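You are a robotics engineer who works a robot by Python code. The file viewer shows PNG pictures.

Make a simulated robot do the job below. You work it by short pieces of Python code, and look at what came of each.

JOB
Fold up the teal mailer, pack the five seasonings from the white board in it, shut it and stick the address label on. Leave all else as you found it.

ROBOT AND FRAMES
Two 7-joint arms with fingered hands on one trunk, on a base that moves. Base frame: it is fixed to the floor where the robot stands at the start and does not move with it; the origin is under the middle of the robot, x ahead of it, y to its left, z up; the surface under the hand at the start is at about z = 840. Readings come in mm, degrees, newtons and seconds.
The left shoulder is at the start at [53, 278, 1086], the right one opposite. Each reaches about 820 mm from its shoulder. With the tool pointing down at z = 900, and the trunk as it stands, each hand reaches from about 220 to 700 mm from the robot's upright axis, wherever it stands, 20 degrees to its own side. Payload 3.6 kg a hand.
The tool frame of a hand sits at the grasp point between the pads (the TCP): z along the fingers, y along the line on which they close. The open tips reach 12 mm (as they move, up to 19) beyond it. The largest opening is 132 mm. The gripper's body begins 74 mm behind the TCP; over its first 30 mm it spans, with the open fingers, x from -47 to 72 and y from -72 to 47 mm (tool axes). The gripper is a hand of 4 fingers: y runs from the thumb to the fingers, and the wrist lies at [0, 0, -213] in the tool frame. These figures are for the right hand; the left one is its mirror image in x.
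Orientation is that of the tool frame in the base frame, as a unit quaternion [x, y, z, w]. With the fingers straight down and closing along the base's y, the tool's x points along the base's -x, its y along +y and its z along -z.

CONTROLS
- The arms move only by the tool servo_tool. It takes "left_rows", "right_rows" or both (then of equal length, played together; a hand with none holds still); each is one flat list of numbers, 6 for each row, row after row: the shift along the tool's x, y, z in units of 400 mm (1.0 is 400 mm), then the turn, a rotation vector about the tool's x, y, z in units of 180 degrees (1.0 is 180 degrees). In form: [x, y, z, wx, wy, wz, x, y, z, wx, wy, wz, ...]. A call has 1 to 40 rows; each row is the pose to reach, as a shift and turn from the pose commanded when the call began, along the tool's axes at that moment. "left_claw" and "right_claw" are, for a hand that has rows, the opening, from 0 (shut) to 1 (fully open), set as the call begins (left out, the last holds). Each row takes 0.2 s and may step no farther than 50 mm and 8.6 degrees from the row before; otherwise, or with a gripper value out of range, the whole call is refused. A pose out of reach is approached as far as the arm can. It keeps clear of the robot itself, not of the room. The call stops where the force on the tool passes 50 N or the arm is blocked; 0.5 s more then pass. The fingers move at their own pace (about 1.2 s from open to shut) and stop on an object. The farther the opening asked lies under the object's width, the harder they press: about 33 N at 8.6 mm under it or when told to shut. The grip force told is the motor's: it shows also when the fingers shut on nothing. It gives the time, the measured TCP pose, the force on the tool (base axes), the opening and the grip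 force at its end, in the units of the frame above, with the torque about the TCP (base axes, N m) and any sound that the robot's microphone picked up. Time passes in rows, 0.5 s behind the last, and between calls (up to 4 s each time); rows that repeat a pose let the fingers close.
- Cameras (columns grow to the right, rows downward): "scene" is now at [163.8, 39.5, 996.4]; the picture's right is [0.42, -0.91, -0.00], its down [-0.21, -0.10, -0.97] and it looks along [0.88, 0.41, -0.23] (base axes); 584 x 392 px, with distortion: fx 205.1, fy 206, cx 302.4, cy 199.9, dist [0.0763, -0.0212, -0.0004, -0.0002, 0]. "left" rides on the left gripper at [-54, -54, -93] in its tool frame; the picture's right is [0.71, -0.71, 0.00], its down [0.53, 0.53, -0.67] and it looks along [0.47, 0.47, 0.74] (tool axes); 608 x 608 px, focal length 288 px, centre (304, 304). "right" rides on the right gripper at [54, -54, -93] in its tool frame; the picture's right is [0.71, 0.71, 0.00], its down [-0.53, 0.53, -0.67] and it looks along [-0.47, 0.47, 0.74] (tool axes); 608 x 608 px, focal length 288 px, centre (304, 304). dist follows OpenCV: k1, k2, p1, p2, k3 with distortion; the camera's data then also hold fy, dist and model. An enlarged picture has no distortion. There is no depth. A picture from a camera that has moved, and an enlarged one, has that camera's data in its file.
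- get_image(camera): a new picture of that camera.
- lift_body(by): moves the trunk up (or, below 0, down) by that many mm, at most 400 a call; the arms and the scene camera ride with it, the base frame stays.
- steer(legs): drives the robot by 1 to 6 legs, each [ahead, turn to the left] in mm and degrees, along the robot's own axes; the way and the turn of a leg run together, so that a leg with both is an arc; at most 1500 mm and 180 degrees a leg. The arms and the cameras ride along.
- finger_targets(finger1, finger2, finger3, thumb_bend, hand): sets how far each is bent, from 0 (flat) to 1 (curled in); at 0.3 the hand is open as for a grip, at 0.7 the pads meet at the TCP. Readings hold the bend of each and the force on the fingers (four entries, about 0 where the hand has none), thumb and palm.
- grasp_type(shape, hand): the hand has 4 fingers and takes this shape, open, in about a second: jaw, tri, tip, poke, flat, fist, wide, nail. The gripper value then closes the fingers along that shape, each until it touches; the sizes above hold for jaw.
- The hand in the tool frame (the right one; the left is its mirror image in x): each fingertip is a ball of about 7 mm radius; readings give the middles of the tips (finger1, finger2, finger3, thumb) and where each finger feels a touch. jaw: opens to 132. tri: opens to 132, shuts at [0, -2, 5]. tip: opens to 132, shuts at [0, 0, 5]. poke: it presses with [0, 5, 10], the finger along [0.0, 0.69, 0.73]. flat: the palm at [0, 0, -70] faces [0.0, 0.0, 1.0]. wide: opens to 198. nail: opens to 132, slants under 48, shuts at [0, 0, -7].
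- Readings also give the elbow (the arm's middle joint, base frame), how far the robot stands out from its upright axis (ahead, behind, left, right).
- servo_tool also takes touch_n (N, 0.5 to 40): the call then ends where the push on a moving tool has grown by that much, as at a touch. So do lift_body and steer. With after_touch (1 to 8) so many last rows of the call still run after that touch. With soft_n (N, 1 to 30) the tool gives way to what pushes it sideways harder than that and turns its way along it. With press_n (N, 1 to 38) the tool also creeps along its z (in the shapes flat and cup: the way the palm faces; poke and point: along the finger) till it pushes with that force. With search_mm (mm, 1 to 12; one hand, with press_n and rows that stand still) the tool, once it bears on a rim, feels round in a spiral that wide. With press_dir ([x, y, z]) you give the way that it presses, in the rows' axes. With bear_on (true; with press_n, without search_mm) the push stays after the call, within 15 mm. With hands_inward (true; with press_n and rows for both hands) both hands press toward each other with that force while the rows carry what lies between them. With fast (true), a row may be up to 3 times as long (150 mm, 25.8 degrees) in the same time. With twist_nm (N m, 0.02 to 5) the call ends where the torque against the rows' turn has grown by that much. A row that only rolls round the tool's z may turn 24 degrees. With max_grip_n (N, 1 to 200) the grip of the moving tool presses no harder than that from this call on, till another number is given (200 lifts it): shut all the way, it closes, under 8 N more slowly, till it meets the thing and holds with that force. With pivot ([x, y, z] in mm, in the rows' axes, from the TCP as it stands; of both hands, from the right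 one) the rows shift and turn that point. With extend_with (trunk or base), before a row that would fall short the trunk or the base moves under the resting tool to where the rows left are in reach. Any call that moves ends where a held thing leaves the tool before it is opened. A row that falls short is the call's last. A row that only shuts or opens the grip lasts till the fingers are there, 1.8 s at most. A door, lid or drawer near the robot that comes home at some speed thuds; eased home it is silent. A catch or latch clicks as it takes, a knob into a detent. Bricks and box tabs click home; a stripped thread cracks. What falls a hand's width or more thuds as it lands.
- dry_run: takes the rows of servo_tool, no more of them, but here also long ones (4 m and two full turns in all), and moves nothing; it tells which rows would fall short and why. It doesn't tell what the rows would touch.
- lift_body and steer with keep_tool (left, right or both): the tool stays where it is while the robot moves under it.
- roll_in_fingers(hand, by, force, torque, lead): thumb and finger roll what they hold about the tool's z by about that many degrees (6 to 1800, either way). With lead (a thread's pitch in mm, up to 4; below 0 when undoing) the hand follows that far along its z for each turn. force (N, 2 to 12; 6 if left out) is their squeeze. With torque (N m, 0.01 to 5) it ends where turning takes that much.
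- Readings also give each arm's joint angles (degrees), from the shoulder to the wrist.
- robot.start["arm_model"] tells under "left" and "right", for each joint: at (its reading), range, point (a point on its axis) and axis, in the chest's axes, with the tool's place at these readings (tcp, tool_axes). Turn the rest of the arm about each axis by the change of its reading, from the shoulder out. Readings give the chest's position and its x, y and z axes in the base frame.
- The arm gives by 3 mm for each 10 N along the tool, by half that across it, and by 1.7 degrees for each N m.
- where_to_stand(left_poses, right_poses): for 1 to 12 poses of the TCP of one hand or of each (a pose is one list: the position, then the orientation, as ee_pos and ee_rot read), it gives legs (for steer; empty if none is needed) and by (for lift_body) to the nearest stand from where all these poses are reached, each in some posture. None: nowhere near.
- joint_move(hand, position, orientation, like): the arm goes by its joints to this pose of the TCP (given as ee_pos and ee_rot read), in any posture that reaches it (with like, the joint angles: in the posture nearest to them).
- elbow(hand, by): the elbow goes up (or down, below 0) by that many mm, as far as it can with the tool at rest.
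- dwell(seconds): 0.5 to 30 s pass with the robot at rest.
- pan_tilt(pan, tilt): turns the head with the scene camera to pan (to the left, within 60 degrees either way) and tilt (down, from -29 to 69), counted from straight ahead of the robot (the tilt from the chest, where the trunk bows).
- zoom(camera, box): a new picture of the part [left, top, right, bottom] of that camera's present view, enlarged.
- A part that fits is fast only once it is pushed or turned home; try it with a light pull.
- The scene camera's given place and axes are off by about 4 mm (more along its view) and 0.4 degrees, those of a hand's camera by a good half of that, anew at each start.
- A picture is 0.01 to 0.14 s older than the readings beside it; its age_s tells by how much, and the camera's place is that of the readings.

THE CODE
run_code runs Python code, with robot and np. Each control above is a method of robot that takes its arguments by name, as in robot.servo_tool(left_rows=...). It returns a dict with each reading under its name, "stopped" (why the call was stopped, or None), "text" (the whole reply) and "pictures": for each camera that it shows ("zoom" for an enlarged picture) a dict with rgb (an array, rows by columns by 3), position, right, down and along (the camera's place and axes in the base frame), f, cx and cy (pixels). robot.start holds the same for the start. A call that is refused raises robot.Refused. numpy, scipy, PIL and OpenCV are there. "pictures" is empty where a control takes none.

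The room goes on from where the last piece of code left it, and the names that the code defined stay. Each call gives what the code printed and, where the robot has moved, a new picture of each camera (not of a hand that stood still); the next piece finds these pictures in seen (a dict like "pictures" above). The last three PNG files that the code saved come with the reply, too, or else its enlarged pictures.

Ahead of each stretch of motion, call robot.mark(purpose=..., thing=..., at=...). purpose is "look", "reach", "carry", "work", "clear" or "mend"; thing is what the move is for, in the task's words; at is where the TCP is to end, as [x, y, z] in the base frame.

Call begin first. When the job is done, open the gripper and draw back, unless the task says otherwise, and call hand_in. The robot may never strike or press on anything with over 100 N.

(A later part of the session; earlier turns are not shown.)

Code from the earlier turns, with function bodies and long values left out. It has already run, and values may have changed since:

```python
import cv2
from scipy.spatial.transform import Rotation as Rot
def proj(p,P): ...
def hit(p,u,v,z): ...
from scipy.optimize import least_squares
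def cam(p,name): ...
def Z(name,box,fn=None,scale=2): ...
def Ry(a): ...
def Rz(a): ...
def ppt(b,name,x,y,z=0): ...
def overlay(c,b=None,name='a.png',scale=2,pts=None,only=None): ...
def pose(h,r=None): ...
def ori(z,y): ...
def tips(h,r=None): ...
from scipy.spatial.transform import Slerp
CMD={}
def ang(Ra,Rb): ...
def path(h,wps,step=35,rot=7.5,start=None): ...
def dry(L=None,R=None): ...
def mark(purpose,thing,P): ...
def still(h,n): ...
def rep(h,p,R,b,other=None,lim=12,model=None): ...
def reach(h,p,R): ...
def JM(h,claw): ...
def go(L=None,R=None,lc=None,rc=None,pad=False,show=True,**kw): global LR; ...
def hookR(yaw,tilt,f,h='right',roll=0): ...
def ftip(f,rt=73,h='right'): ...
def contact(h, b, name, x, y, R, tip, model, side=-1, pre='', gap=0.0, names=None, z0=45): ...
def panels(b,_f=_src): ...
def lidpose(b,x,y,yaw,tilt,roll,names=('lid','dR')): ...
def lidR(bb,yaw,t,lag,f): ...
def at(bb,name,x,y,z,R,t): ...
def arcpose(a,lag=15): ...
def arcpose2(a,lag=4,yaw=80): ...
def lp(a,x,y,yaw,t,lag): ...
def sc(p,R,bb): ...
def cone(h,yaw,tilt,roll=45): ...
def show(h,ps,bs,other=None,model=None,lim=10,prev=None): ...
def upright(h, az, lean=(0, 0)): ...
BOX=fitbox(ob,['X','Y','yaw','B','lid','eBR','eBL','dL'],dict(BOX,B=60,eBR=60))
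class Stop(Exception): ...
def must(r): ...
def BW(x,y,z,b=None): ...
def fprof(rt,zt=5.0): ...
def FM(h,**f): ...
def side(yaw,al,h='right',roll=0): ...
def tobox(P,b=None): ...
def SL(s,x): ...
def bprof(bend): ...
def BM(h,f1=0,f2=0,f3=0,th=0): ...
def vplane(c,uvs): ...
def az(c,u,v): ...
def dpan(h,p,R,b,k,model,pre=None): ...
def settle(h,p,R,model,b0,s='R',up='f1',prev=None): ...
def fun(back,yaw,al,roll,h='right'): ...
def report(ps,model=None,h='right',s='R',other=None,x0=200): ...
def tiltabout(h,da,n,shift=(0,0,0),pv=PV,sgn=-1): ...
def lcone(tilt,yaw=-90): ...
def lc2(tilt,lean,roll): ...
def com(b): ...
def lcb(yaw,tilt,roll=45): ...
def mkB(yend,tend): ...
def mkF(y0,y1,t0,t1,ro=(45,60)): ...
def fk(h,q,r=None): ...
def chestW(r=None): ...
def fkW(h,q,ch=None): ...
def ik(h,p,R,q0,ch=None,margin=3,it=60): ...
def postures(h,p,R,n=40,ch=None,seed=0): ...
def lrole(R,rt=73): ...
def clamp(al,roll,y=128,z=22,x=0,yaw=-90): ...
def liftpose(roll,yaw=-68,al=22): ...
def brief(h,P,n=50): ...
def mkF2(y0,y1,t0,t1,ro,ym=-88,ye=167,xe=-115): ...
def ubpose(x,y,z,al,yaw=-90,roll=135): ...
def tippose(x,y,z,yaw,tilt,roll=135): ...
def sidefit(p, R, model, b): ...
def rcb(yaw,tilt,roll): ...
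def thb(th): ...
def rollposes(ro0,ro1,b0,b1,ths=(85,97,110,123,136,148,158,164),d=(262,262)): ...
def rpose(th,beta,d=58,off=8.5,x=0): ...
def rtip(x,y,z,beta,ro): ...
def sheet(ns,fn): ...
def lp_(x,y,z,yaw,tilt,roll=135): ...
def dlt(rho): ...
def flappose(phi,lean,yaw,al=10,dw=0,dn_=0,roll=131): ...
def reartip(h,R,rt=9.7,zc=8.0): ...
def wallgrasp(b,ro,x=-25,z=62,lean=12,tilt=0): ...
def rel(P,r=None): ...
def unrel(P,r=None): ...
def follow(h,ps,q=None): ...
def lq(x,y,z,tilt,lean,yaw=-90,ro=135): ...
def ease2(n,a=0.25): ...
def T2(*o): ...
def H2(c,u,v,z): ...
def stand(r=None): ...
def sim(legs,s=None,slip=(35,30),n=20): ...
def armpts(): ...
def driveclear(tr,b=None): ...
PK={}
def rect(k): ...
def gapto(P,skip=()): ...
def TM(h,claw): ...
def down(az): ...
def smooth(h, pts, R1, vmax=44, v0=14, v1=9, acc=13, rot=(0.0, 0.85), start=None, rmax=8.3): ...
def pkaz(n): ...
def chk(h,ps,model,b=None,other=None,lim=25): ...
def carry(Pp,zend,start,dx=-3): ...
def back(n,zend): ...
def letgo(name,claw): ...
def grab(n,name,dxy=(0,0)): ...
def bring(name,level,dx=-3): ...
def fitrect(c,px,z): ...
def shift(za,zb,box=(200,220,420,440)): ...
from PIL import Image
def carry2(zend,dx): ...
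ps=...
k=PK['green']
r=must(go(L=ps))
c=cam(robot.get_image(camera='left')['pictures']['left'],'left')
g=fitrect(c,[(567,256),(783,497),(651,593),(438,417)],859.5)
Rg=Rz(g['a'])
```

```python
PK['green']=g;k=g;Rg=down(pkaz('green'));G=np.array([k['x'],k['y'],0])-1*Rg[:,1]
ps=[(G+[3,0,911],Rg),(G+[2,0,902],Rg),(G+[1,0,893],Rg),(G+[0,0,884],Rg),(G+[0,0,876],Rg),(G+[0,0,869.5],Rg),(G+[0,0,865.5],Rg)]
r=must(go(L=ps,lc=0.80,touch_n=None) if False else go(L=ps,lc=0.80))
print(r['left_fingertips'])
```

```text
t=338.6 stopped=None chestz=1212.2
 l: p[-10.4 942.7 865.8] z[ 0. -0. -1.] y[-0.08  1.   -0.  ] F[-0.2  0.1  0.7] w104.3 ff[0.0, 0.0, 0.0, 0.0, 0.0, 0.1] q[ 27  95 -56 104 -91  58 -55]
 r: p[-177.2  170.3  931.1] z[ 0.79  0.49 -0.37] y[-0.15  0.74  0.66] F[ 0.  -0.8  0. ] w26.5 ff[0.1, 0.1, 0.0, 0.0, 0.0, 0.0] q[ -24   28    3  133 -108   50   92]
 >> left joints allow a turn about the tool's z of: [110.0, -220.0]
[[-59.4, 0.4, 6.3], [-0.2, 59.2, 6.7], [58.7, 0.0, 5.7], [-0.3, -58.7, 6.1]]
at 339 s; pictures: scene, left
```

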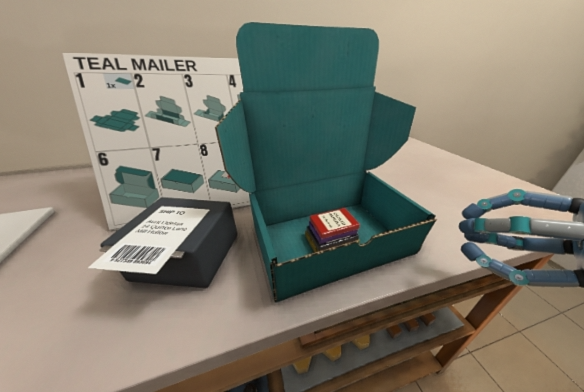

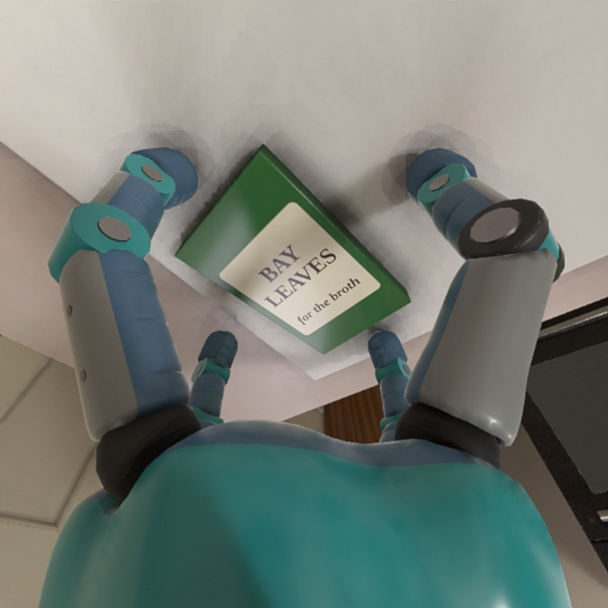

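```python
r=go(L=still('left',6),lc=0.0,max_grip_n=6,press_n=2.5)
print(r['left_fingertips'])
```

```text
t=342.8 stopped=None chestz=1212.2
 l: p[-10.6 942.7 865.5] z[ 0. -0. -1.] y[-0.08  1.   -0.  ] F[-0.4  0.9  1.7] w63.9 ff[4.8, 5.8, 5.1, 0.0, 5.1, 0.1] q[ 27  95 -56 104 -91  58 -55]
 r: p[-177.5  170.2  931.1] z[ 0.79  0.49 -0.37] y[-0.15  0.74  0.66] F[ 0.2  0.2 -0.6] w26.5 ff[0.0, 0.0, 0.1, 0.0, 0.0, 0.0] q[ -24   28    3  133 -108   50   92]
 >> left_mean force: [-0.35, 0.13, 3.03]
 >> left_touch: [[-46.4, 1.2, 5.6], [0.1, 25.3, 5.4], [44.1, -0.1, 5.0], [0.1, -29.0, 5.1]]
 >> right_mean force: [-0.12, -0.29, -0.14]
 >> left joints allow a turn about the tool's z of: [110.0, -220.0]
[[-50.0, 0.4, 5.6], [0.4, 29.6, 5.3], [48.7, 0.4, 5.1], [0.1, -32.4, 5.6]]
at 343 s; pictures: scene, left
```

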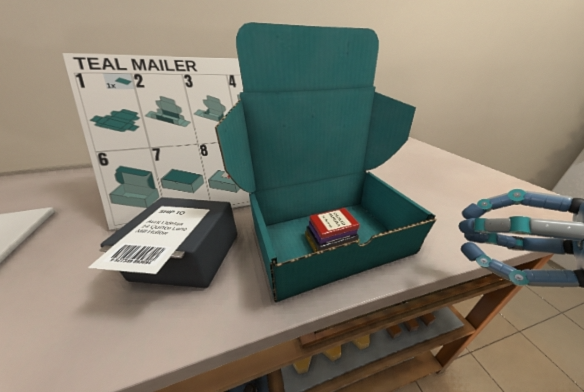

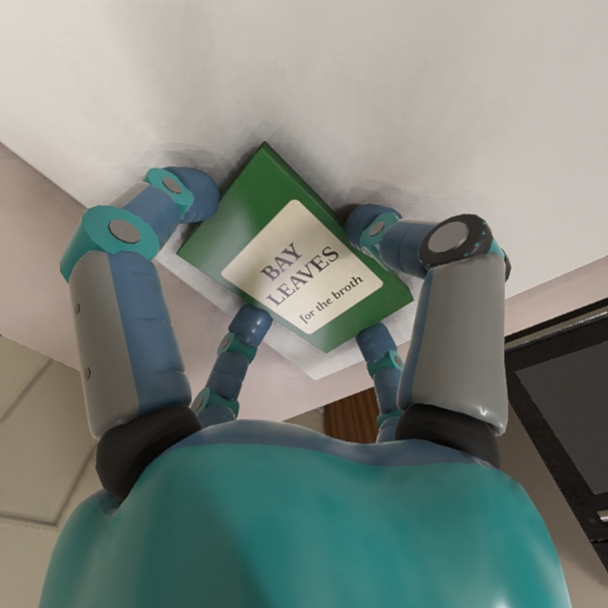

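```python
ps=carry2(897.0,-1)
chk('left',ps,JM('left',0.66),other=CMD['right']);chk('left',ps[-4:],JM('left',0.74),other=CMD['right'])
mark('carry','bay-leaf packet',ps[-1][0])
print([p.round(0) for p,R in ps])
```

```text
21 rows [('dL', (11.3, 'f2p', 13)), ('lid', (12.0, 'f2p', 20)), ('B', (17.0, 'f2m', 20)), ('F', (17.2, 'thm', 20)), ('table', (20.9, 'f3d', 0))]
4 rows [('lid', (10.1, 'f2p', 3)), ('F', (14.1, 'thm', 3)), ('B', (14.4, 'f2m', 3))]
[array([-11., 943., 873.]), array([-12., 942., 892.]), array([-20., 925., 914.]), array([-32., 890., 930.]), array([-45., 849., 940.]), array([-56., 807., 948.]), array([-66., 764., 952.]), array([-74., 720., 955.]), array([-82., 677., 957.]), array([-88., 633., 959.]), array([-93., 589., 960.]), array([-94., 545., 960.]), array([-95., 500., 960.]), array([-96., 456., 960.]), array([-94., 412., 960.]), array([-84., 369., 960.]), array([-70., 327., 960.]), array([-54., 298., 944.]), array([-52., 296., 918.]), array([-52., 296., 902.]), array([-52., 296., 897.])]
at 343 s; pictures: none, as the robot has not moved
```

```python
r=go(L=ps)
print(r['left_fingertips'])
```

```text
t=347.5 stopped=None chestz=1212.4
 l: p[-54.4 295.6 898.4] z[ 0.01 -0.   -1.  ] y[ 1.   -0.01  0.01] F[0.3 1.1 8.9] w64.1 ff[4.3, 5.2, 5.1, 0.0, 5.2, 0.0] q[  78   -2  -71   59 -108   86  -94]
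 r: p[-177.4  170.4  931.1] z[ 0.79  0.49 -0.37] y[-0.15  0.74  0.66] F[-0.1 -0.3 -0.8] w26.5 ff[0.1, 0.0, 0.1, 0.1, 0.0, 0.0] q[ -24   28    3  133 -108   50   92]
 >> left_touch: [[-45.7, 0.1, 5.5], [0.1, 25.5, 5.1], [44.1, 0.4, 4.8], [0.7, -29.9, 4.4]]
 >> left joints allow a turn about the tool's z of: [80.0, -200.0]
[[-50.0, 0.4, 5.6], [0.4, 29.6, 5.3], [47.6, 0.3, 5.7], [0.1, -32.4, 5.6]]
at 347 s; pictures: scene, left
```

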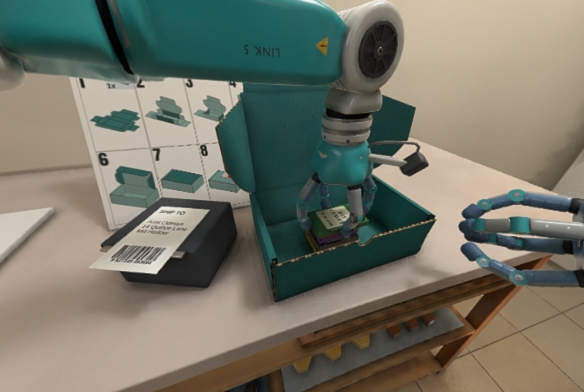

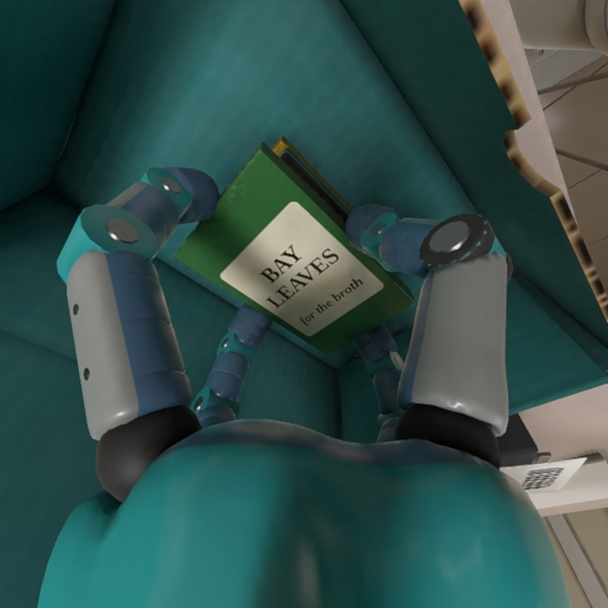

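```python
p,R=pose('left');mark('clear','bay-leaf packet',p)
r=go(L=[(p+[0,0,1.5],down(0))],lc=0.74)
print(r['left_fingertips'])
```

```text
t=348.2 stopped=None chestz=1212.2
 l: p[-57.8 294.9 898.5] z[ 0.  0. -1.] y[ 1.   -0.01  0.  ] F[ 1.1 -0.7 -0.2] w69.2 ff[0.1, 0.1, 0.0, 0.0, 0.1, 0.1] q[  78   -2  -71   59 -108   86  -93]
 r: p[-177.2  170.2  931. ] z[ 0.79  0.49 -0.37] y[-0.15  0.74  0.66] F[-0.6 -0.4  0.4] w26.5 ff[0.0, 0.1, 0.0, 0.0, 0.0, 0.0] q[ -24   28    3  133 -108   50   92]
 >> left joints allow a turn about the tool's z of: [80.0, -200.0]
[[-53.3, 0.2, 4.9], [0.2, 33.2, 5.2], [50.6, -0.3, 5.0], [0.0, -35.8, 4.7]]
at 348 s; pictures: scene, left
```

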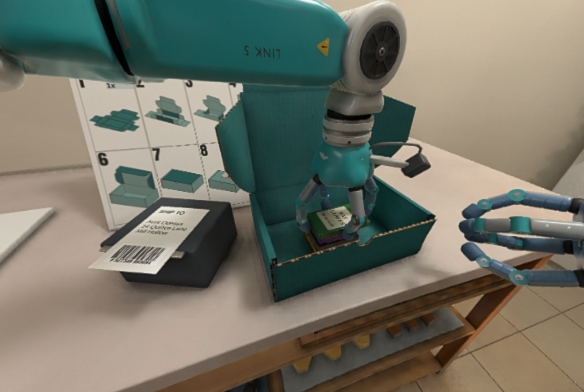

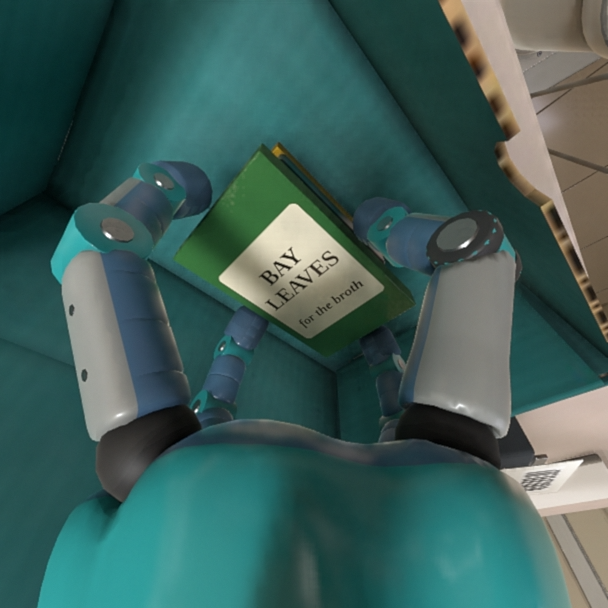

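```python
from scipy.optimize import fsolve,brentq
def bpsi(psi,b=None,**k):
    b=b or BOX;return dict(b,lid=180-psi-b['B'],**k)
def SG(h): return 1 if h=='left' else -1
def lidori(h,b,ts,thy,gam=0):
    T=panels(b)['lid'][0];M=T[:3,:3]@Ry(-gam);A,W_,S=M[:,0],M[:,2],SG(h)*M[:,1];t=np.radians(ts);th=np.radians(thy)
    return ori(-np.sin(t)*S-np.cos(t)*A,np.cos(th)*(-np.cos(t)*S+np.sin(t)*A)-np.sin(th)*W_)
def balls(r_,z=5.0): return np.array([[r_,0,z],[0,r_,z],[-r_,0,z],[0,-r_,z]])
def lpt(h,b,a,s,w): return ppt(b,'lid',153.5+a,SG(h)*(109+s),w)
def tolid(h,b,P):
    T=panels(b)['lid'][0];l=(np.asarray(P)-T[:3,3])@T[:3,:3];return np.stack([l[...,0]-153.5,SG(h)*l[...,1]-109,l[...,2]],-1)
def fork(h,psi,phi,q,thy,r_=42,a=84,ts=45,gap=0,ds=0):
    b=bpsi(psi,**{'dL' if h=='left' else 'dR':phi});R=lidori(h,b,ts,thy);W_=panels(b)['lid'][0][:3,2]
    B=balls(r_);f=B[np.argmax(B@R.T@W_)];c_,s_=np.cos(np.radians(phi)),np.sin(np.radians(phi))
    P=lpt(h,b,a,q*c_+(8.5+gap)*s_+ds,q*s_-(8.5+gap)*c_)
    return (P-R@f,R),b
BT=dict(BOX,tuck=48)
for h in('left','right'):
    for thy in (20,110,200,290):
        P,b=fork(h,94,100,42,thy);P2,b2=fork(h,33,100,42,thy)
        b.update(tuck=48,dL=100,dR=100);b2.update(tuck=48,dL=100,dR=100)
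        print(h,thy,'turn from now',round(ang(CMD[h][1],P[1])),round(reach(h,*P)),round(reach(h,*P2)))
        print('   ',rep(h,*P,b,model=JM(h,0.53),lim=20));print('   ',rep(h,*P2,b2,model=JM(h,0.53),lim=20))
        if thy==20: print(tolid(h,b,P[0]+balls(42)@P[1].T).round(0).tolist())
        ps=path(h,[P])+[fork(h,x,100,42,thy)[0] for x in np.linspace(94,33,9)]
        o=follow(h,ps);n=len(ps)-9;print('    q',o[n][0].round(0),round(max(e for _,e in o),3),o[-1][0].round(0))
```

```text
left 20 turn from now 80 441 322
    dL/f1d:-0.3 lid/f2m:1.2 lid/f2d:2.2 dL/f2m:2.7 dL/f2d:3.7 lid/f2p:6.2 dL/f2p:7.8
    dL/f1d:-0.3 tL/f1d:0.8 lid/f2m:1.2 iL/f1d:1.9 lid/f2d:2.2 dL/f2m:2.7 dL/f2d:3.7
[[64.0, 21.0, -36.0], [102.0, -17.0, -11.0], [84.0, 1.0, 43.0], [46.0, 39.0, 18.0]]
    q [  60.   48.  -58.  101.  -96.   50. -169.] 0.244 [  46.   43.  -64.  126. -161.   55. -169.]
left 110 turn from now 50 441 322
    dL/thd:-0.3 lid/f1m:1.2 lid/f1d:2.2 dL/f1m:2.7 dL/f1d:3.7 lid/f1p:6.2 dL/f1p:7.8
    dL/thd:-0.3 tL/thd:0.8 lid/f1m:1.2 iL/thd:1.9 lid/f1d:2.2 dL/f1m:2.7 dL/f1d:3.7
    q [ 53.  37. -45.  97. -96.  63. -91.] 0.103 [  -8.  -15.  -19.  124. -161.   60. -169.]
left 200 turn from now 118 441 322
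    dL/f3d:-0.3 lid/thm:1.2 lid/thd:2.2 dL/thm:2.7 dL/thd:3.7 lid/thp:6.2 dL/thp:7.8
    dL/f3d:-0.3 tL/f3d:0.8 lid/thm:1.2 iL/f3d:1.9 lid/thd:2.2 dL/thm:2.7 dL/thd:3.7
    q [  49.   33.  -38.   96. -101.   70.   -2.] 0.113 [ -10.  -20.  -17.  124. -161.   62.  -85.]
left 290 turn from now 160 441 322
    dL/f2d:-0.3 lid/f3m:1.2 lid/f3d:2.2 dL/f3m:2.7 dL/f3d:3.7 lid/f3p:6.2 dL/f3p:7.8
    dL/f2d:-0.3 tL/f2d:0.8 lid/f3m:1.2 iL/f2d:1.9 lid/f3d:2.2 dL/f3m:2.7 dL/f3d:3.7
    q [ 110.   40. -129.   97. -156.  -18. -169.] 0.294 [ 131.  -15. -144.  125. -161.   79. -133.]
right 20 turn from now 64 555 410
    dR/f1d:-0.3 lid/f2m:1.2 lid/f2d:2.2 dR/f2m:2.7 dR/f2d:3.7 lid/f2p:6.2 dR/f2p:7.8
    dR/f1d:-0.3 tR/f1d:0.4 lid/f2m:1.2 iR/f1d:1.4 lid/f2d:2.2 dR/f2m:2.7 dR/f2d:3.7
[[84.0, 1.0, 43.0], [102.0, -17.0, -11.0], [64.0, 21.0, -36.0], [46.0, 39.0, 18.0]]
    q [ 56.  31. -18.  56. -92. 103. 123.] 0.001 [ 12.  30.  -2. 105. -96.  66.  84.]
right 110 turn from now 130 555 410
    dR/thd:-0.3 lid/f1m:1.2 lid/f1d:2.2 dR/f1m:2.7 dR/f1d:3.7 lid/f1p:6.2 dR/f1p:7.8
    dR/thd:-0.3 tR/thd:0.4 lid/f1m:1.2 iR/thd:1.4 lid/f1d:2.2 dR/f1m:2.7 dR/f1d:3.7
    q [  77.   20.   42.    5. -161.  109.  169.] 0.673 [  59.   23.   78.    5. -161.  103.  114.]
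right 200 turn from now 151 555 410
    dR/f3d:-0.3 lid/thm:1.2 lid/thd:2.2 dR/thm:2.7 dR/thd:3.7 lid/thp:6.2 dR/thp:7.8
    dR/f3d:-0.3 tR/f3d:0.4 lid/thm:1.2 iR/f3d:1.4 lid/thd:2.2 dR/thm:2.7 dR/thd:3.7
    q [ 56.  33. -23.  56. -88. 101. -57.] 0.0 [ 12.  34.  -5. 105. -94.  62. -96.]
right 290 turn from now 78 555 410
    dR/f2d:-0.3 lid/f3m:1.2 lid/f3d:2.2 dR/f3m:2.7 dR/f3d:3.7 lid/f3p:6.2 dR/f3p:7.8
    dR/f2d:-0.3 tR/f2d:0.4 lid/f3m:1.2 iR/f2d:1.4 lid/f3d:2.2 dR/f3m:2.7 dR/f3d:3.7
    q [ 57.  34. -25.  57. -85. 100.  33.] 0.0 [ 12.  37.  -7. 105. -92.  59.  -6.]
at 348 s; pictures: none, as the robot has not moved
```

```python
def groove(h,b,R,r_=11.3,Y=40,gap=0.0,lift=0.0):
    # TCP so that one tip lies on the tuck's outer face and the next one on its free edge
    T=panels(b)['tuck'][0];M=T[:3,:3];B=balls(r_)@R.T@M   # tips in the tuck's axes (along, Y, inner normal)
    def dist(o):
        Q=B[:,[0,2]]+o;return np.hypot(np.maximum(Q[:,0],0),np.maximum(np.abs(Q[:,1])-1.5,0))-7
    # press toward the lid's hinge: the deepest place on that line which keeps a tip on the outer side
    ch=(ppt(b,'lid',153.5,0)-ppt(b,'tuck',371.3,0))@M;ch=ch[[0,2]]/np.linalg.norm(ch[[0,2]]);n=np.array([ch[1],-ch[0]])
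    ax=(R[:,2]@M)[[0,2]];best=None;o=[]
    for u in np.arange(-14,14.01,0.1):
        t=np.arange(-45,30,0.05);Q=B[None,:,[0,2]]+(u*n+t[:,None]*ch)[:,None,:]
        d=np.hypot(np.maximum(Q[...,0],0),np.maximum(np.abs(Q[...,1])-1.5,0))-7;m=d.min(1);i=np.argmax(m<0)
        o.append((u,t[i] if m[i]<0 else 99,d[i].argmin()))
    o=np.array(o);k=[i for i in range(1,len(o)) if o[i,2]!=o[i-1,2] and o[i,1]<50 and o[i-1,1]<50]
    i=min(k,key=lambda i:o[i,1]+0.5*abs(o[i,0]));oo=o[i,0]*n+min(o[i,1],o[i-1,1])*ch
    ia,ib=int(o[i,2]),int(o[i-1,2]);Q=B[:,[0,2]]+oo
    return (ppt(b,'tuck',371.3+oo[0]+lift,Y,oo[1]-gap),R),Q[[ia,ib]].round(1).tolist()
def crease(tau,lean): return dict(BOX,tuck=tau,lid=BOX['lid']+lean)
def creaseR(tau): 
    f=tau/100;return lidori('left',BOX,48,172-62*f,gam=14*f)
for tau,lean in[(0,0),(2,5),(15,4),(30,3),(45,3),(60,3),(75,3),(90,3),(100,3)]:
    b=crease(tau,lean);P,Q=groove('left',b,creaseR(tau));print(tau,P[0].round(1),P[1][:,2].round(2),Q,rep('left',*P,b,model=JM('left',0.065),lim=15))
```

```text
0 [  55.2  336.2 1147.7] [-0.05 -0.74 -0.67] [[0.6, -8.5], [7.7, 4.3]] tuck/f2d:-0.3 tuck/f3d:0.9 tuck/f2p:4.2 tuck/f2m:4.9 tuck/thd:10.3 tuck/f3m:11.7 tuck/f1d:12.1
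2 [  33.5  336.2 1147.6] [-0.04 -0.74 -0.67] [[-0.9, -8.5], [7.5, 3.6]] tuck/f2d:-0.3 tuck/f3d:0.5 tuck/f2p:4.2 tuck/f2m:4.9 tuck/thd:9.5 tuck/f3m:11.2 tuck/f1d:11.7
15 [  19.9  336.2 1145.3] [-0.02 -0.74 -0.67] [[-2.5, -8.5], [6.9, 3.4]] tuck/f2d:-0.3 tuck/f3d:-0.2 tuck/f2m:5.5 tuck/f2p:7.2 tuck/thd:8.4 tuck/f3m:10.1 tuck/f1d:10.7
30 [   4.7  336.2 1139.4] [ 0.   -0.74 -0.67] [[-3.6, -8.5], [7.0, 3.0]] tuck/f2d:-0.3 tuck/f3d:-0.2 tuck/f2m:6.3 tuck/thd:8.1 tuck/f3m:9.3 tuck/f1d:10.0 tuck/f2p:11.2
45 [ -11.7  336.2 1128.9] [ 0.03 -0.74 -0.67] [[-4.9, -8.5], [7.0, 2.0]] tuck/f2d:-0.3 tuck/f3d:-0.2 tuck/f2m:7.3 tuck/thd:8.1 tuck/f3m:8.4 tuck/f1d:9.5 tuck/f2p:14.9
60 [ -24.9  336.2 1115. ] [ 0.05 -0.74 -0.67] [[-6.0, -8.5], [7.0, 0.8]] tuck/f2d:-0.3 tuck/f3d:-0.3 tuck/f3m:7.6 tuck/f2m:8.5 tuck/thd:8.5 tuck/f1d:9.4
75 [ -34.2  336.2 1098.8] [ 0.08 -0.74 -0.66] [[-6.7, -8.6], [7.1, -0.8]] tuck/f2d:-0.2 tuck/f3d:-0.2 tuck/f3m:7.3 tuck/thd:9.4 tuck/f1d:9.6 tuck/f2m:9.9 tuck/f3p:14.4
90 [ -39.4  336.2 1080.9] [ 0.1  -0.74 -0.66] [[-7.2, -8.5], [7.0, -2.2]] tuck/f2d:-0.3 tuck/f3d:-0.2 tuck/f3m:7.2 tuck/f1d:9.9 tuck/thd:10.4 tuck/f2m:10.6 tuck/f3p:11.0
100 [ -40.3  336.2 1068.7] [ 0.12 -0.74 -0.66] [[-7.5, -8.6], [6.8, -3.3]] tuck/f2d:-0.2 tuck/f3d:-0.2 tuck/f3m:7.3 tuck/f3p:8.9 tuck/f1d:10.4 tuck/f2m:10.8 tuck/thd:11.3
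at 348 s; pictures: none, as the robot has not moved
```

```python
RLc=lidori('left',BOX,46,135,gam=12)
def conepose(psi,phi,q,a=98,R=None,gap=0,r_=11.3,ds=0):
    R=RLc if R is None else R;b=bpsi(psi,dL=phi);n=panels(b)['dL'][0][:3,2];B=balls(r_)@R.T
    S=panels(b)['lid'][0][:3,1];mid=B[np.argsort(B@S)[:2]].mean(0);off=((B-mid)@n).max()
    return (ppt(b,'dL',153.5+a,109+q,-(8.5+off+gap))+ds*S-mid,R),b
CR=[(0,0),(2,5),(15,4),(30,3),(45,3),(60,3),(75,3),(90,3),(100,3)]
G=[groove('left',crease(*x),creaseR(x[0]),Y=55)[0] for x in CR]
pre=(G[0][0]+[11,0,9],G[0][1])
p0,R0=CMD['left']
Rmid=Slerp([0,1],Rot.from_matrix([down(0),pre[1]]))(0.3).as_matrix()
A1=smooth('left',[[-57,296,930],[-60,312,985],[-62,335,1040]],Rmid,rot=(0.3,1.0),v0=10,v1=25,acc=13,vmax=42)
A2=smooth('left',[[-55,350,1110],[-20,353,1170],[40,352,1182],pre[0]+[-1,0,12],pre[0]],pre[1],rot=(0,0.8),v0=26,v1=6,acc=10,vmax=40,start=A1[-1])
chk('left',A1,JM('left',0.74));chk('left',A2[:3],JM('left',0.6));chk('left',A2[3:],JM('left',0.2))
Lf=[conepose(94,f,q,gap=g)[0] for f,q,g in[(54,48,14),(54,48,0),(77,45,0),(100,41,0)]]+[conepose(x,100,41)[0] for x in(75,55,37)]
for (P,x,f) in zip(Lf,(94,94,94,94,75,55,37),(54,54,77,100,100,100,100)):
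    b=bpsi(x,dL=f,tuck=48);print(x,f,P[0].round(0),tolid('left',b,P[0]).round(0),rep('left',*P,b,model=JM('left',0.065),lim=18))
seq=[A1[-1],A2[4],pre,G[0],G[3],G[5],G[-1],(G[-1][0]+[0,20,50],G[-1][1])]+Lf
dry(L=seq)
for q,e in follow('left',A1+A2+G+path('left',Lf,start=G[-1]))[::4]: print(q.round(0),round(e,3))
```

```text
7 rows [('F', (10.1, 'thd', 0)), ('lid', (16.3, 'f2p', 0)), ('B', (22.9, 'f2m', 0))]
3 rows []
9 rows [('tuck', (9.3, 'f3d', 8))]
94 54 [  17.  464. 1016.] [96. 59. 22.] dL/thd:13.7 dL/thm:17.0
94 54 [   8.  453. 1016.] [96. 48. 31.] dL/thd:-0.3 dL/thm:4.1 dL/f1d:8.9 dL/f3d:10.1 dL/thp:10.5 dL/f1m:16.8
94 77 [  -2.  434. 1017.] [96. 29. 41.] dL/thd:-0.3 dL/f1d:3.2 dL/thm:9.8 dL/f3d:11.1 dL/thp:14.2 dL/f1m:14.3 dL/f2d:14.6
94 100 [  -3.  417. 1017.] [96. 12. 42.] dL/f1d:-0.3 dL/thd:2.4 dL/f2d:10.2 dL/f1m:11.9 dL/f1p:12.5 dL/f3d:12.9 dL/thm:14.6
75 100 [ -33.  417. 1000.] [96. 12. 42.] dL/f1d:-0.3 dL/thd:2.5 dL/f1p:9.4 dL/f1m:10.1 dL/f2d:10.9 lid/f1p:12.9 dL/f3d:13.6
55 100 [-58. 417. 973.] [96. 12. 43.] dL/f1d:-0.3 dL/thd:2.2 dL/f1p:7.6 dL/f1m:8.3 lid/f1p:8.9 lid/f1m:9.6 dL/f2d:11.5
37 100 [-71. 417. 942.] [96. 11. 44.] dL/f1d:-0.3 dL/thd:1.7 tL/f3d:4.0 sL/f3d:5.2 tL/f2d:6.1 dL/f1p:6.9 iL/f3d:7.2
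every row is in reach
left fingertips at the last pose, as now bent (base frame): [[402.0, 309.0, 975.0], [381.0, 358.0, 918.0], [309.0, 338.0, 902.0], [328.0, 288.0, 958.0]]
[  79.   -2.  -71.   59. -107.   87.  -93.] 0.0
[  80.    9.  -60.   75. -100.   93.  -76.] 0.0
[ 76.  20. -47.  90. -94.  92. -51.] 0.0
[ 75.  25. -36.  93. -92.  87. -27.] 0.0
[ 73.  26. -32.  82. -95.  79. -23.] 0.0
[ 68.  26. -34.  90. -98.  77. -20.] 0.0
[  64.   29.  -41.  109. -109.   71.  -45.] 0.0
[  57.   36.  -47.  115. -116.   64.  -66.] 0.0
[  47.   44.  -42.  114. -108.   62.  -61.] 0.0
[  47.   39.  -46.  118. -118.   63.  -52.] 0.0
at 348 s; pictures: scene, left
```

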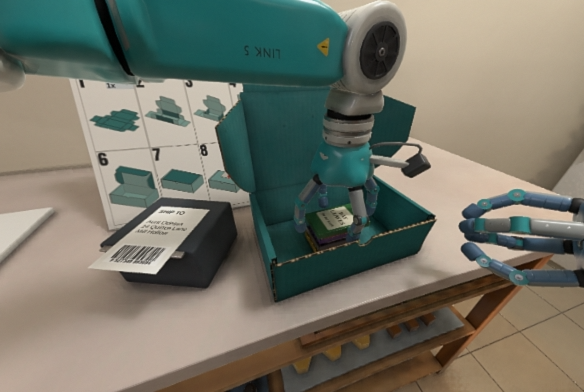

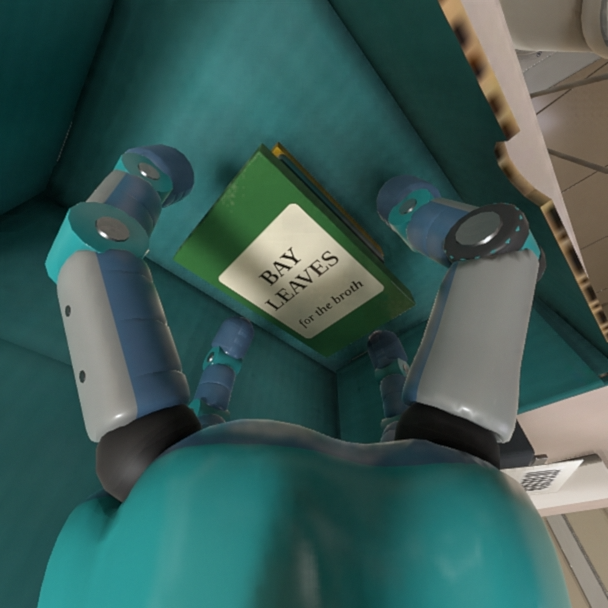

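```python
mark('reach','tuck flap of the mailer',pre[0])
r=must(go(L=A1,max_grip_n=200))
A2=smooth('left',[[-55,350,1110],[-20,353,1170],[40,352,1182],pre[0]+[-1,0,12],pre[0]],pre[1],rot=(0,0.8),v0=22,v1=6,acc=10,vmax=40)
r=must(go(L=A2,lc=0.065))
print(r['left_fingertips'],pre[0])
cs=cam(robot.get_image(camera='scene')['pictures']['scene'],'scene');cl=cam(robot.get_image(camera='left')['pictures']['left'],'left')
overlay(cs,BOX,'s.png',only=('lid','tuck','dL','dR','F','B','tL','tR'));overlay(cl,BOX,'l.png',only=('lid','tuck','dL','dR','F','B','tL','tR'));
```

```text
t=350.5 stopped=None chestz=1212.2
 l: p[ -60.8  339.2 1040.2] z[-0.15 -0.23 -0.96] y[ 0.9   0.38 -0.23] F[-0.3  0.1  0.5] w98.9 ff[0.0, 0.0, 0.1, 0.1, 0.0, 0.0] q[ 78  16 -54  85 -96  94 -64]
 r: p[-177.   170.1  931. ] z[ 0.79  0.49 -0.37] y[-0.15  0.74  0.66] F[-0.2 -0.   0.4] w26.5 ff[0.1, 0.1, 0.1, 0.0, 0.0, 0.0] q[ -24   28    3  133 -108   50   92]
 >> left joints allow a turn about the tool's z of: [100.0, -240.0]
t=353.3 stopped=None chestz=1210.0
 l: p[  63.9  347.3 1155.9] z[-0.05 -0.74 -0.67] y[ 0.09  0.66 -0.74] F[ 0.4  0.6 -0.7] w8.6 ff[0.0, 0.0, 0.1, 0.0, 0.0, 0.0] q[ 72  26 -34  81 -95  77 -25]
 r: p[-177.   170.3  931. ] z[ 0.79  0.49 -0.37] y[-0.15  0.74  0.66] F[-0.6  0.2 -0.7] w26.5 ff[0.0, 0.0, 0.0, 0.0, 0.1, 0.0] q[ -24   28    3  134 -109   50   92]
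 >> left joints allow a turn about the tool's z of: [140.0, -200.0]
[[-10.6, 0.3, 5.1], [-0.1, 10.8, 4.9], [10.1, -0.3, 5.3], [-0.1, -11.7, 5.2]] [  66.22406301  351.2        1156.66434235]
at 353 s; pictures: scene, left, s.png, l.png
```

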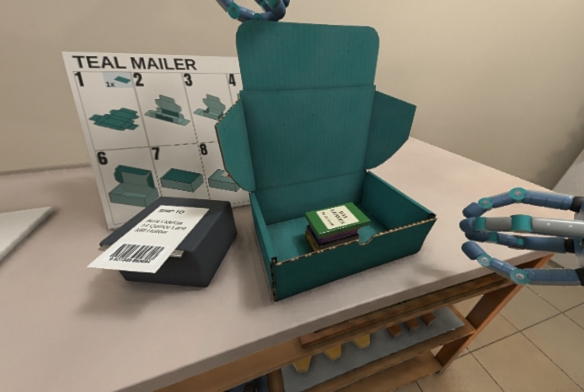

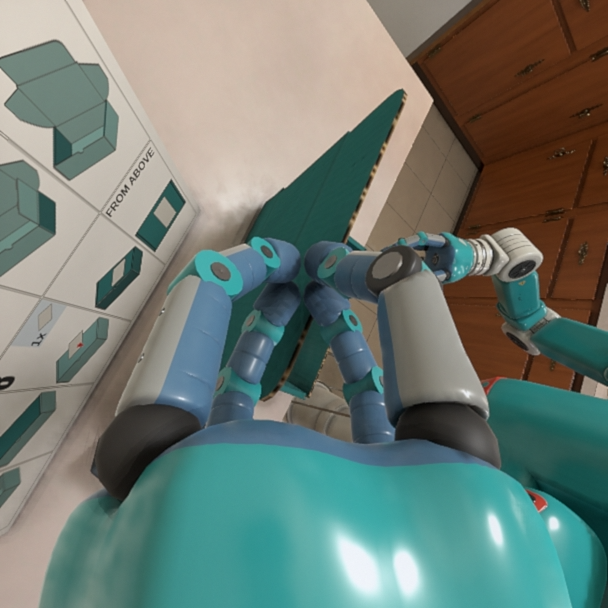

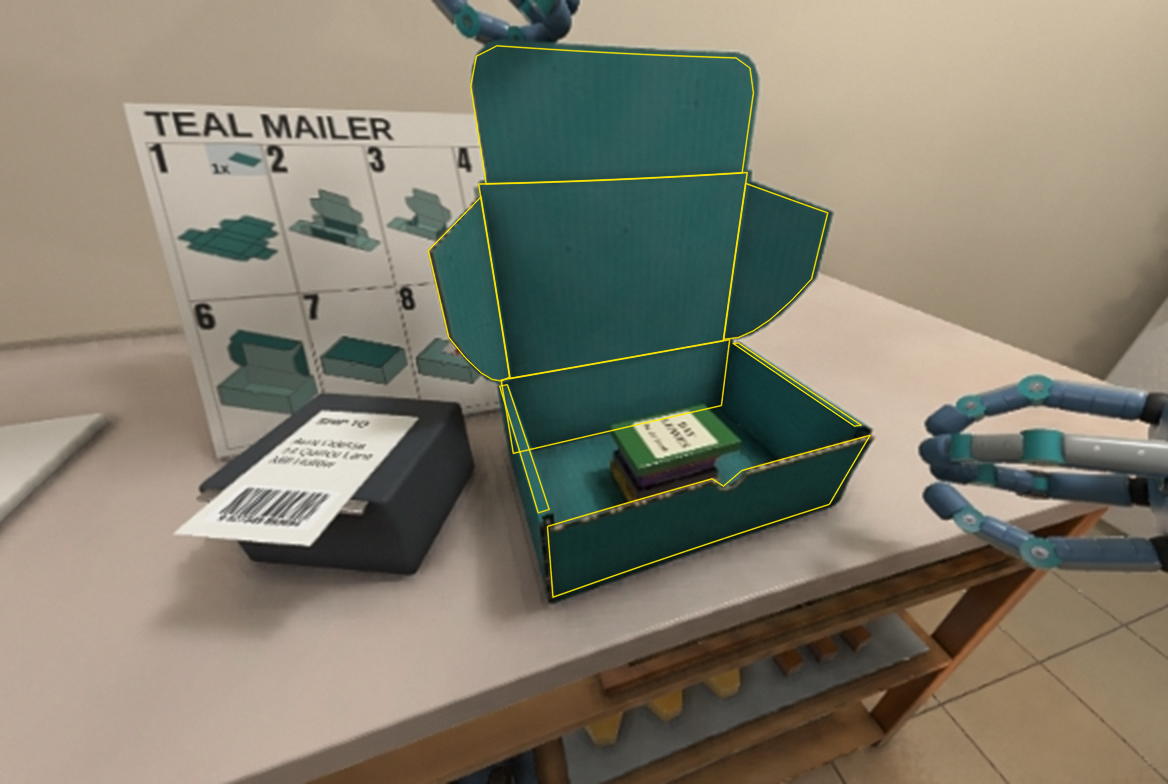

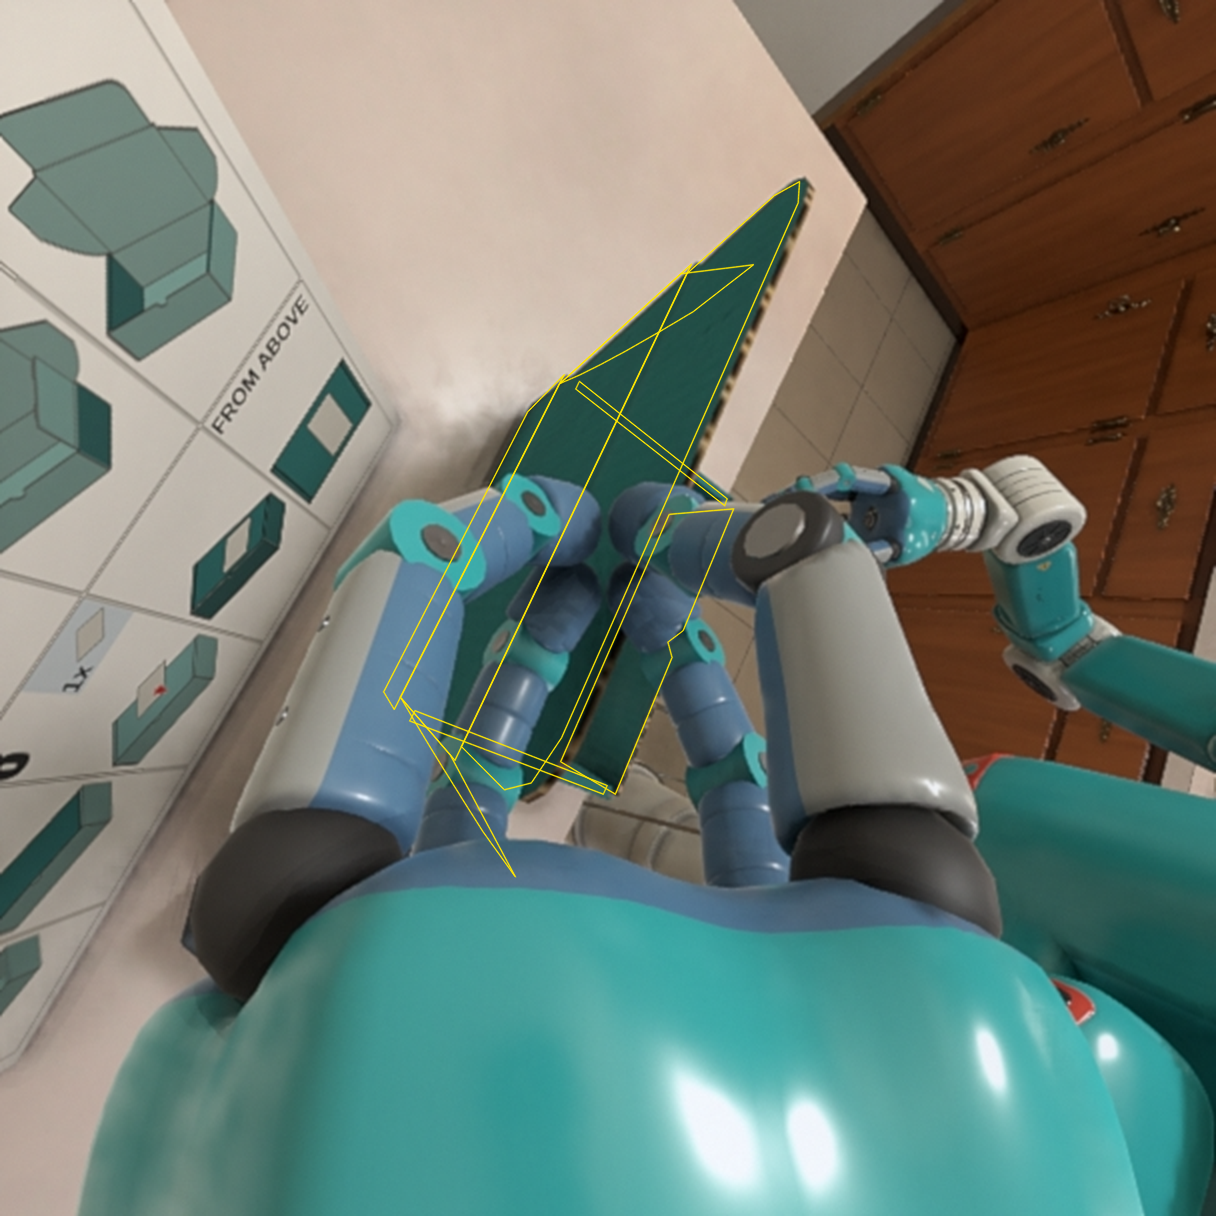

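```python
z1=Z('left',[330,70,440,250],None);overlay(z1,BOX,'a.png',scale=1.5,only=('lid','tuck'))
z2=Z('left',[0,130,220,400],None);Image.fromarray(z2['rgb']).resize((int(z2['rgb'].shape[1]*1.6),int(z2['rgb'].shape[0]*1.6))).save('b.png')
z3=Z('scene',[220,0,400,100],None);overlay(z3,BOX,'c.png',scale=2,only=('lid','tuck'),pts=tips('left'))
print(z1['rgb'].shape,z2['rgb'].shape,z3['rgb'].shape)
```

```text
(608, 608, 3) (608, 608, 3) (391, 584, 3)
at 353 s; pictures: a.png, b.png, c.png
```

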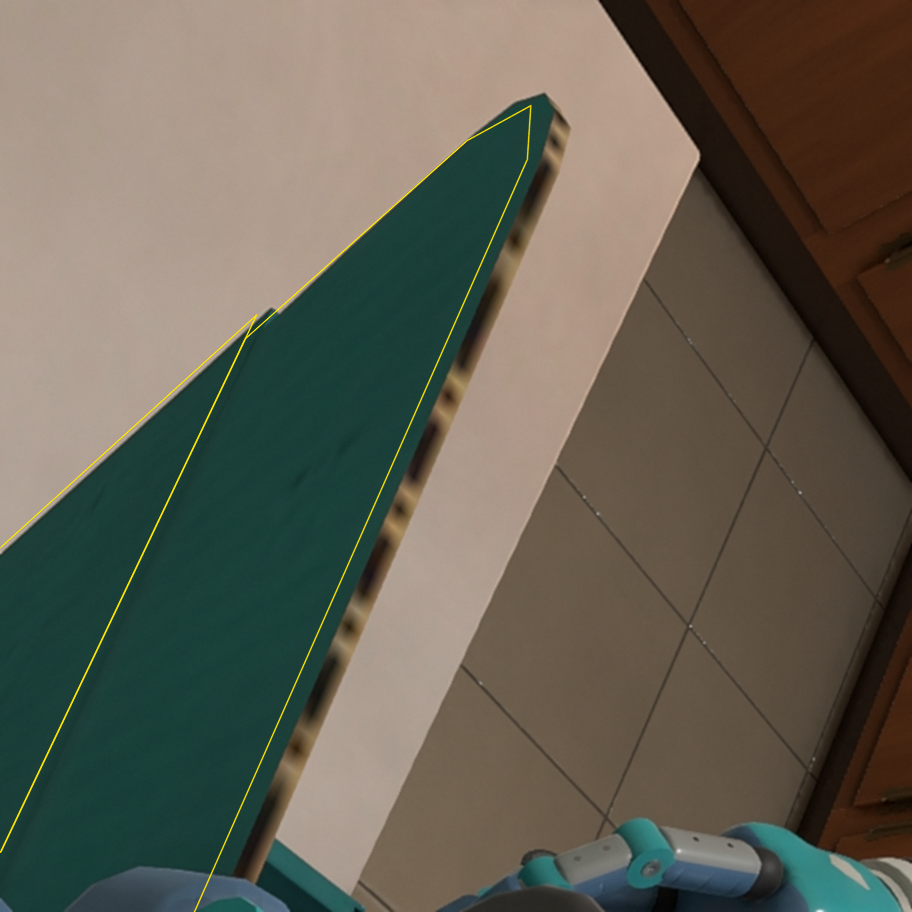

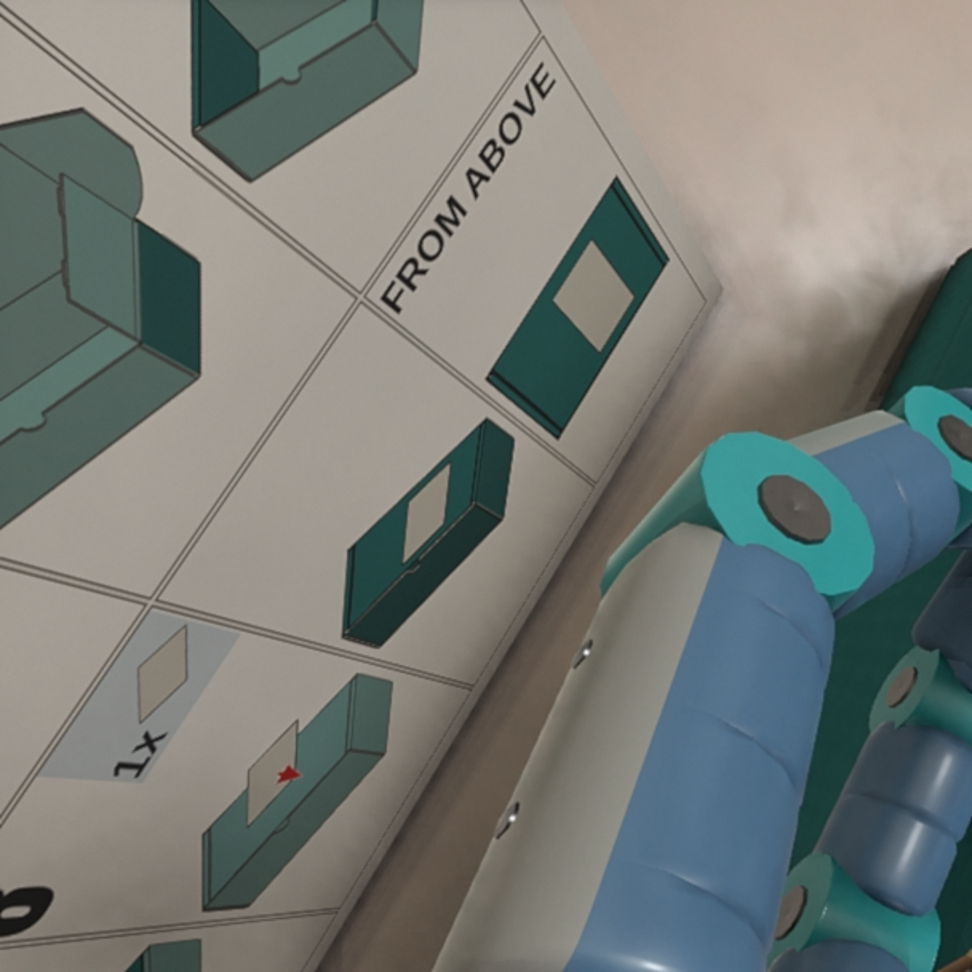

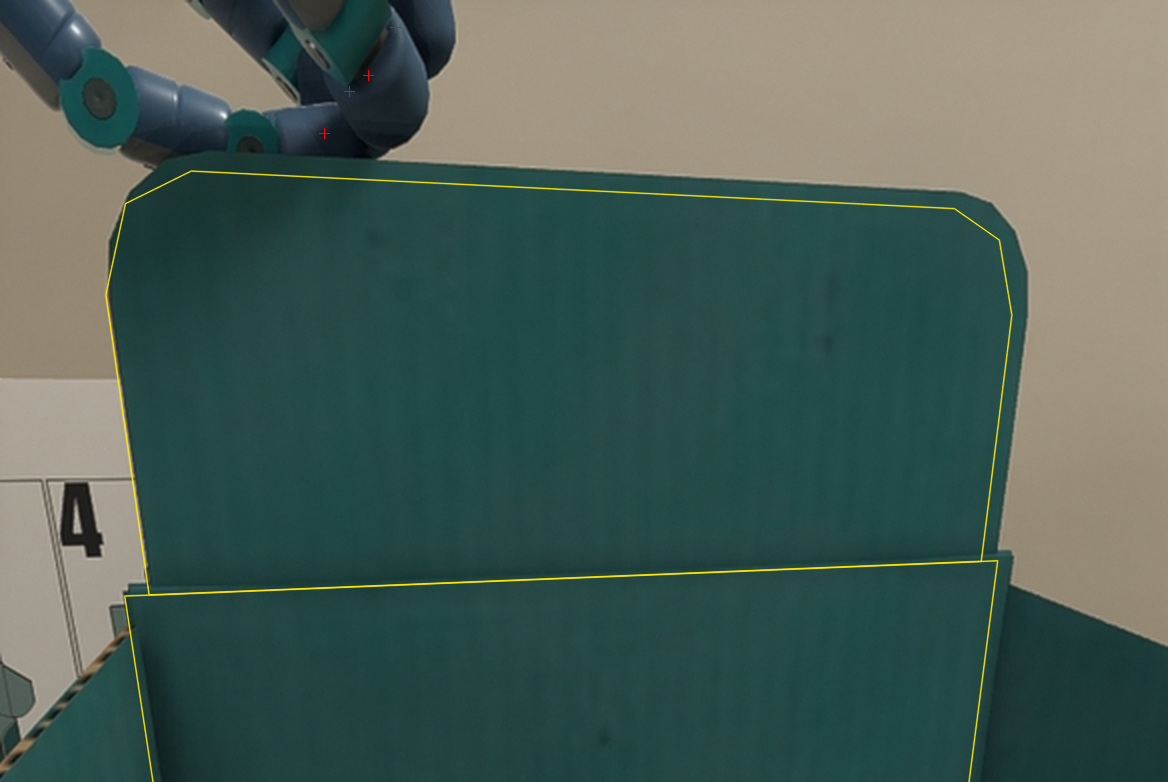

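```python
def linedist(c,A,B,uv,s):
    a,b_=proj(c,A)*s,proj(c,B)*s;d=(b_-a)/np.linalg.norm(b_-a);e=np.array(uv)-a;return d[0]*e[1]-d[1]*e[0]
def f(x):
    b=dict(BOX,dz=x[0],lid=BOX['lid']+x[1],Y=BOX['Y']+x[2]);L=371.3+x[3];o=[]
    o+=list(proj(z3,ppt(b,'lid',300.7,109,0))*2-[130,586])+list(proj(z3,ppt(b,'lid',300.7,-109,0))*2-[1012,553])
    o+=[linedist(z3,ppt(b,'tuck',L,80,-1.5),ppt(b,'tuck',L,-80,-1.5),uv,2) for uv in[(400,162),(900,189)]]
    o+=list(2*(proj(z1,ppt(b,'lid',300.7,-109,-1.5))*1.5-[272,308]))
    o+=[2*linedist(z1,ppt(b,'tuck',L,40,-1.5),ppt(b,'tuck',L,-80,-1.5),uv,1.5) for uv in[(545,140),(240,870)]]
    return o
s=least_squares(f,[0,0,0,0]);print(s.x.round(2),s.fun.round(0))
x=s.x;b=dict(BOX,dz=x[0],lid=BOX['lid']+x[1],Y=BOX['Y']+x[2]);print(ppt(b,'tuck',371.3+x[3],55),ppt(BOX,'tuck',371.3,55));print(tips('left').round(1))
# card: label in the FROM ABOVE panel
src=np.float32([(486,380),(617,178),(668,263),(558,437)]);dst=np.float32([(0,0),(240,0),(240,155),(0,155)])
Hh=cv2.getPerspectiveTransform(src,dst);print(cv2.perspectiveTransform(np.float32([[(553,301),(593,240),(634,295),(600,352)]]),Hh).round(0))
```

```text
[ 2.23  0.68 -0.93 -0.1 ] [ -1.  -2.  -5.  -2.  -4.  -4.  -7.  -6. -18.  10.]
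[  44.91216439  350.26717839 1138.21566684] [  47.48635426  351.2        1135.9255024 ]
[[  74.2  342.7 1152.6]
 [  64.7  350.8 1144.6]
 [  53.6  344.2 1152.3]
 [  62.7  335.7 1161.1]]
[[[104.  20.]
  [179.  21.]
  [181. 132.]
  [105. 135.]]]
at 353 s; pictures: none, as the robot has not moved
```

```python
BOX.update(lid=2.1,Y=295.8)
def crease(tau,lean): return dict(BOX,tuck=tau,lid=BOX['lid']+lean,dz=2.6)
CR=[(0,-1.2,3.0),(0.5,1.2,1.8),(2,4,1.0),(9,4.3,0.2),(19,4,0),(31,3.5,0),(44,3,0),(57,3,0),(70,3,0),(82,3,0),(93,3,0),(100,3,0)]
G=[groove('left',crease(t,l),creaseR(t),Y=53,lift=u)[0] for t,l,u in CR]
prev=CMD['left']
for P in G: print(P[0].round(1),round(np.linalg.norm(P[0]-prev[0]),1),round(ang(P[1],prev[1]),1));prev=P
```

```text
[  57.2  348.8 1153.5] 7.3 0.9
[  47.2  348.8 1152.8] 10.0 0.4
[  34.5  348.8 1151. ] 12.9 1.1
[  23.9  348.8 1149.4] 10.7 5.1
[  12.   348.8 1146.3] 12.3 7.3
[  -0.9  348.8 1140.7] 14.1 8.8
[ -13.3  348.8 1131.8] 15.3 9.5
[ -25.   348.8 1120. ] 16.6 9.5
[ -33.8  348.8 1106.2] 16.3 9.5
[ -39.3  348.8 1092.3] 15.0 8.8
[ -41.8  348.8 1079. ] 13.6 8.0
[ -42.1  348.8 1070.4] 8.5 5.1
at 353 s; pictures: none, as the robot has not moved
```

```python
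CR=[(0,-1.2,2.5),(0.5,1.2,1.2),(2,4,0.8),(9,4.3,0.2),(19,4,0),(30,3.5,0),(41,3,0),(52,3,0),(63,3,0),(74,3,0),(85,3,0),(94,3,0),(100,3,0)]
G=[groove('left',crease(t,l),creaseR(t),Y=53,lift=u)[0] for t,l,u in CR]
mark('work','tuck flap of the mailer',G[-1][0])
r=go(L=G)
cs=cam(robot.get_image(camera='scene')['pictures']['scene'],'scene');cl=cam(robot.get_image(camera='left')['pictures']['left'],'left')
b=crease(100,3)
overlay(cs,b,'s.png',only=('lid','tuck','dL','dR','F','B'));overlay(cl,b,'l.png',only=('lid','tuck','dL','dR','F','B'));
```

```text
t=356.3 stopped=None chestz=1209.5
 l: p[ -40.7  349.4 1076.4] z[ 0.14 -0.75 -0.65] y[ 0.97  0.24 -0.07] F[-0.4 -0.   9.7] w9.0 ff[12.3, 0.0, 9.3, 0.0, 0.0, 0.0] q[  63   33  -50  116 -120   64  -64]
 r: p[-177.7  170.5  931.2] z[ 0.79  0.49 -0.37] y[-0.15  0.74  0.66] F[-0.2 -0.5  0.6] w26.5 ff[0.1, 0.0, 0.0, 0.1, 0.0, 0.0] q[ -24   28    3  134 -109   50   92]
 >> left_touch: [[-19.1, -4.8, 13.7], -, [10.0, 3.6, 5.4], -]
 >> left joints allow a turn about the tool's z of: [190.0, -210.0]
at 356 s; pictures: scene, left, s.png, l.png
```

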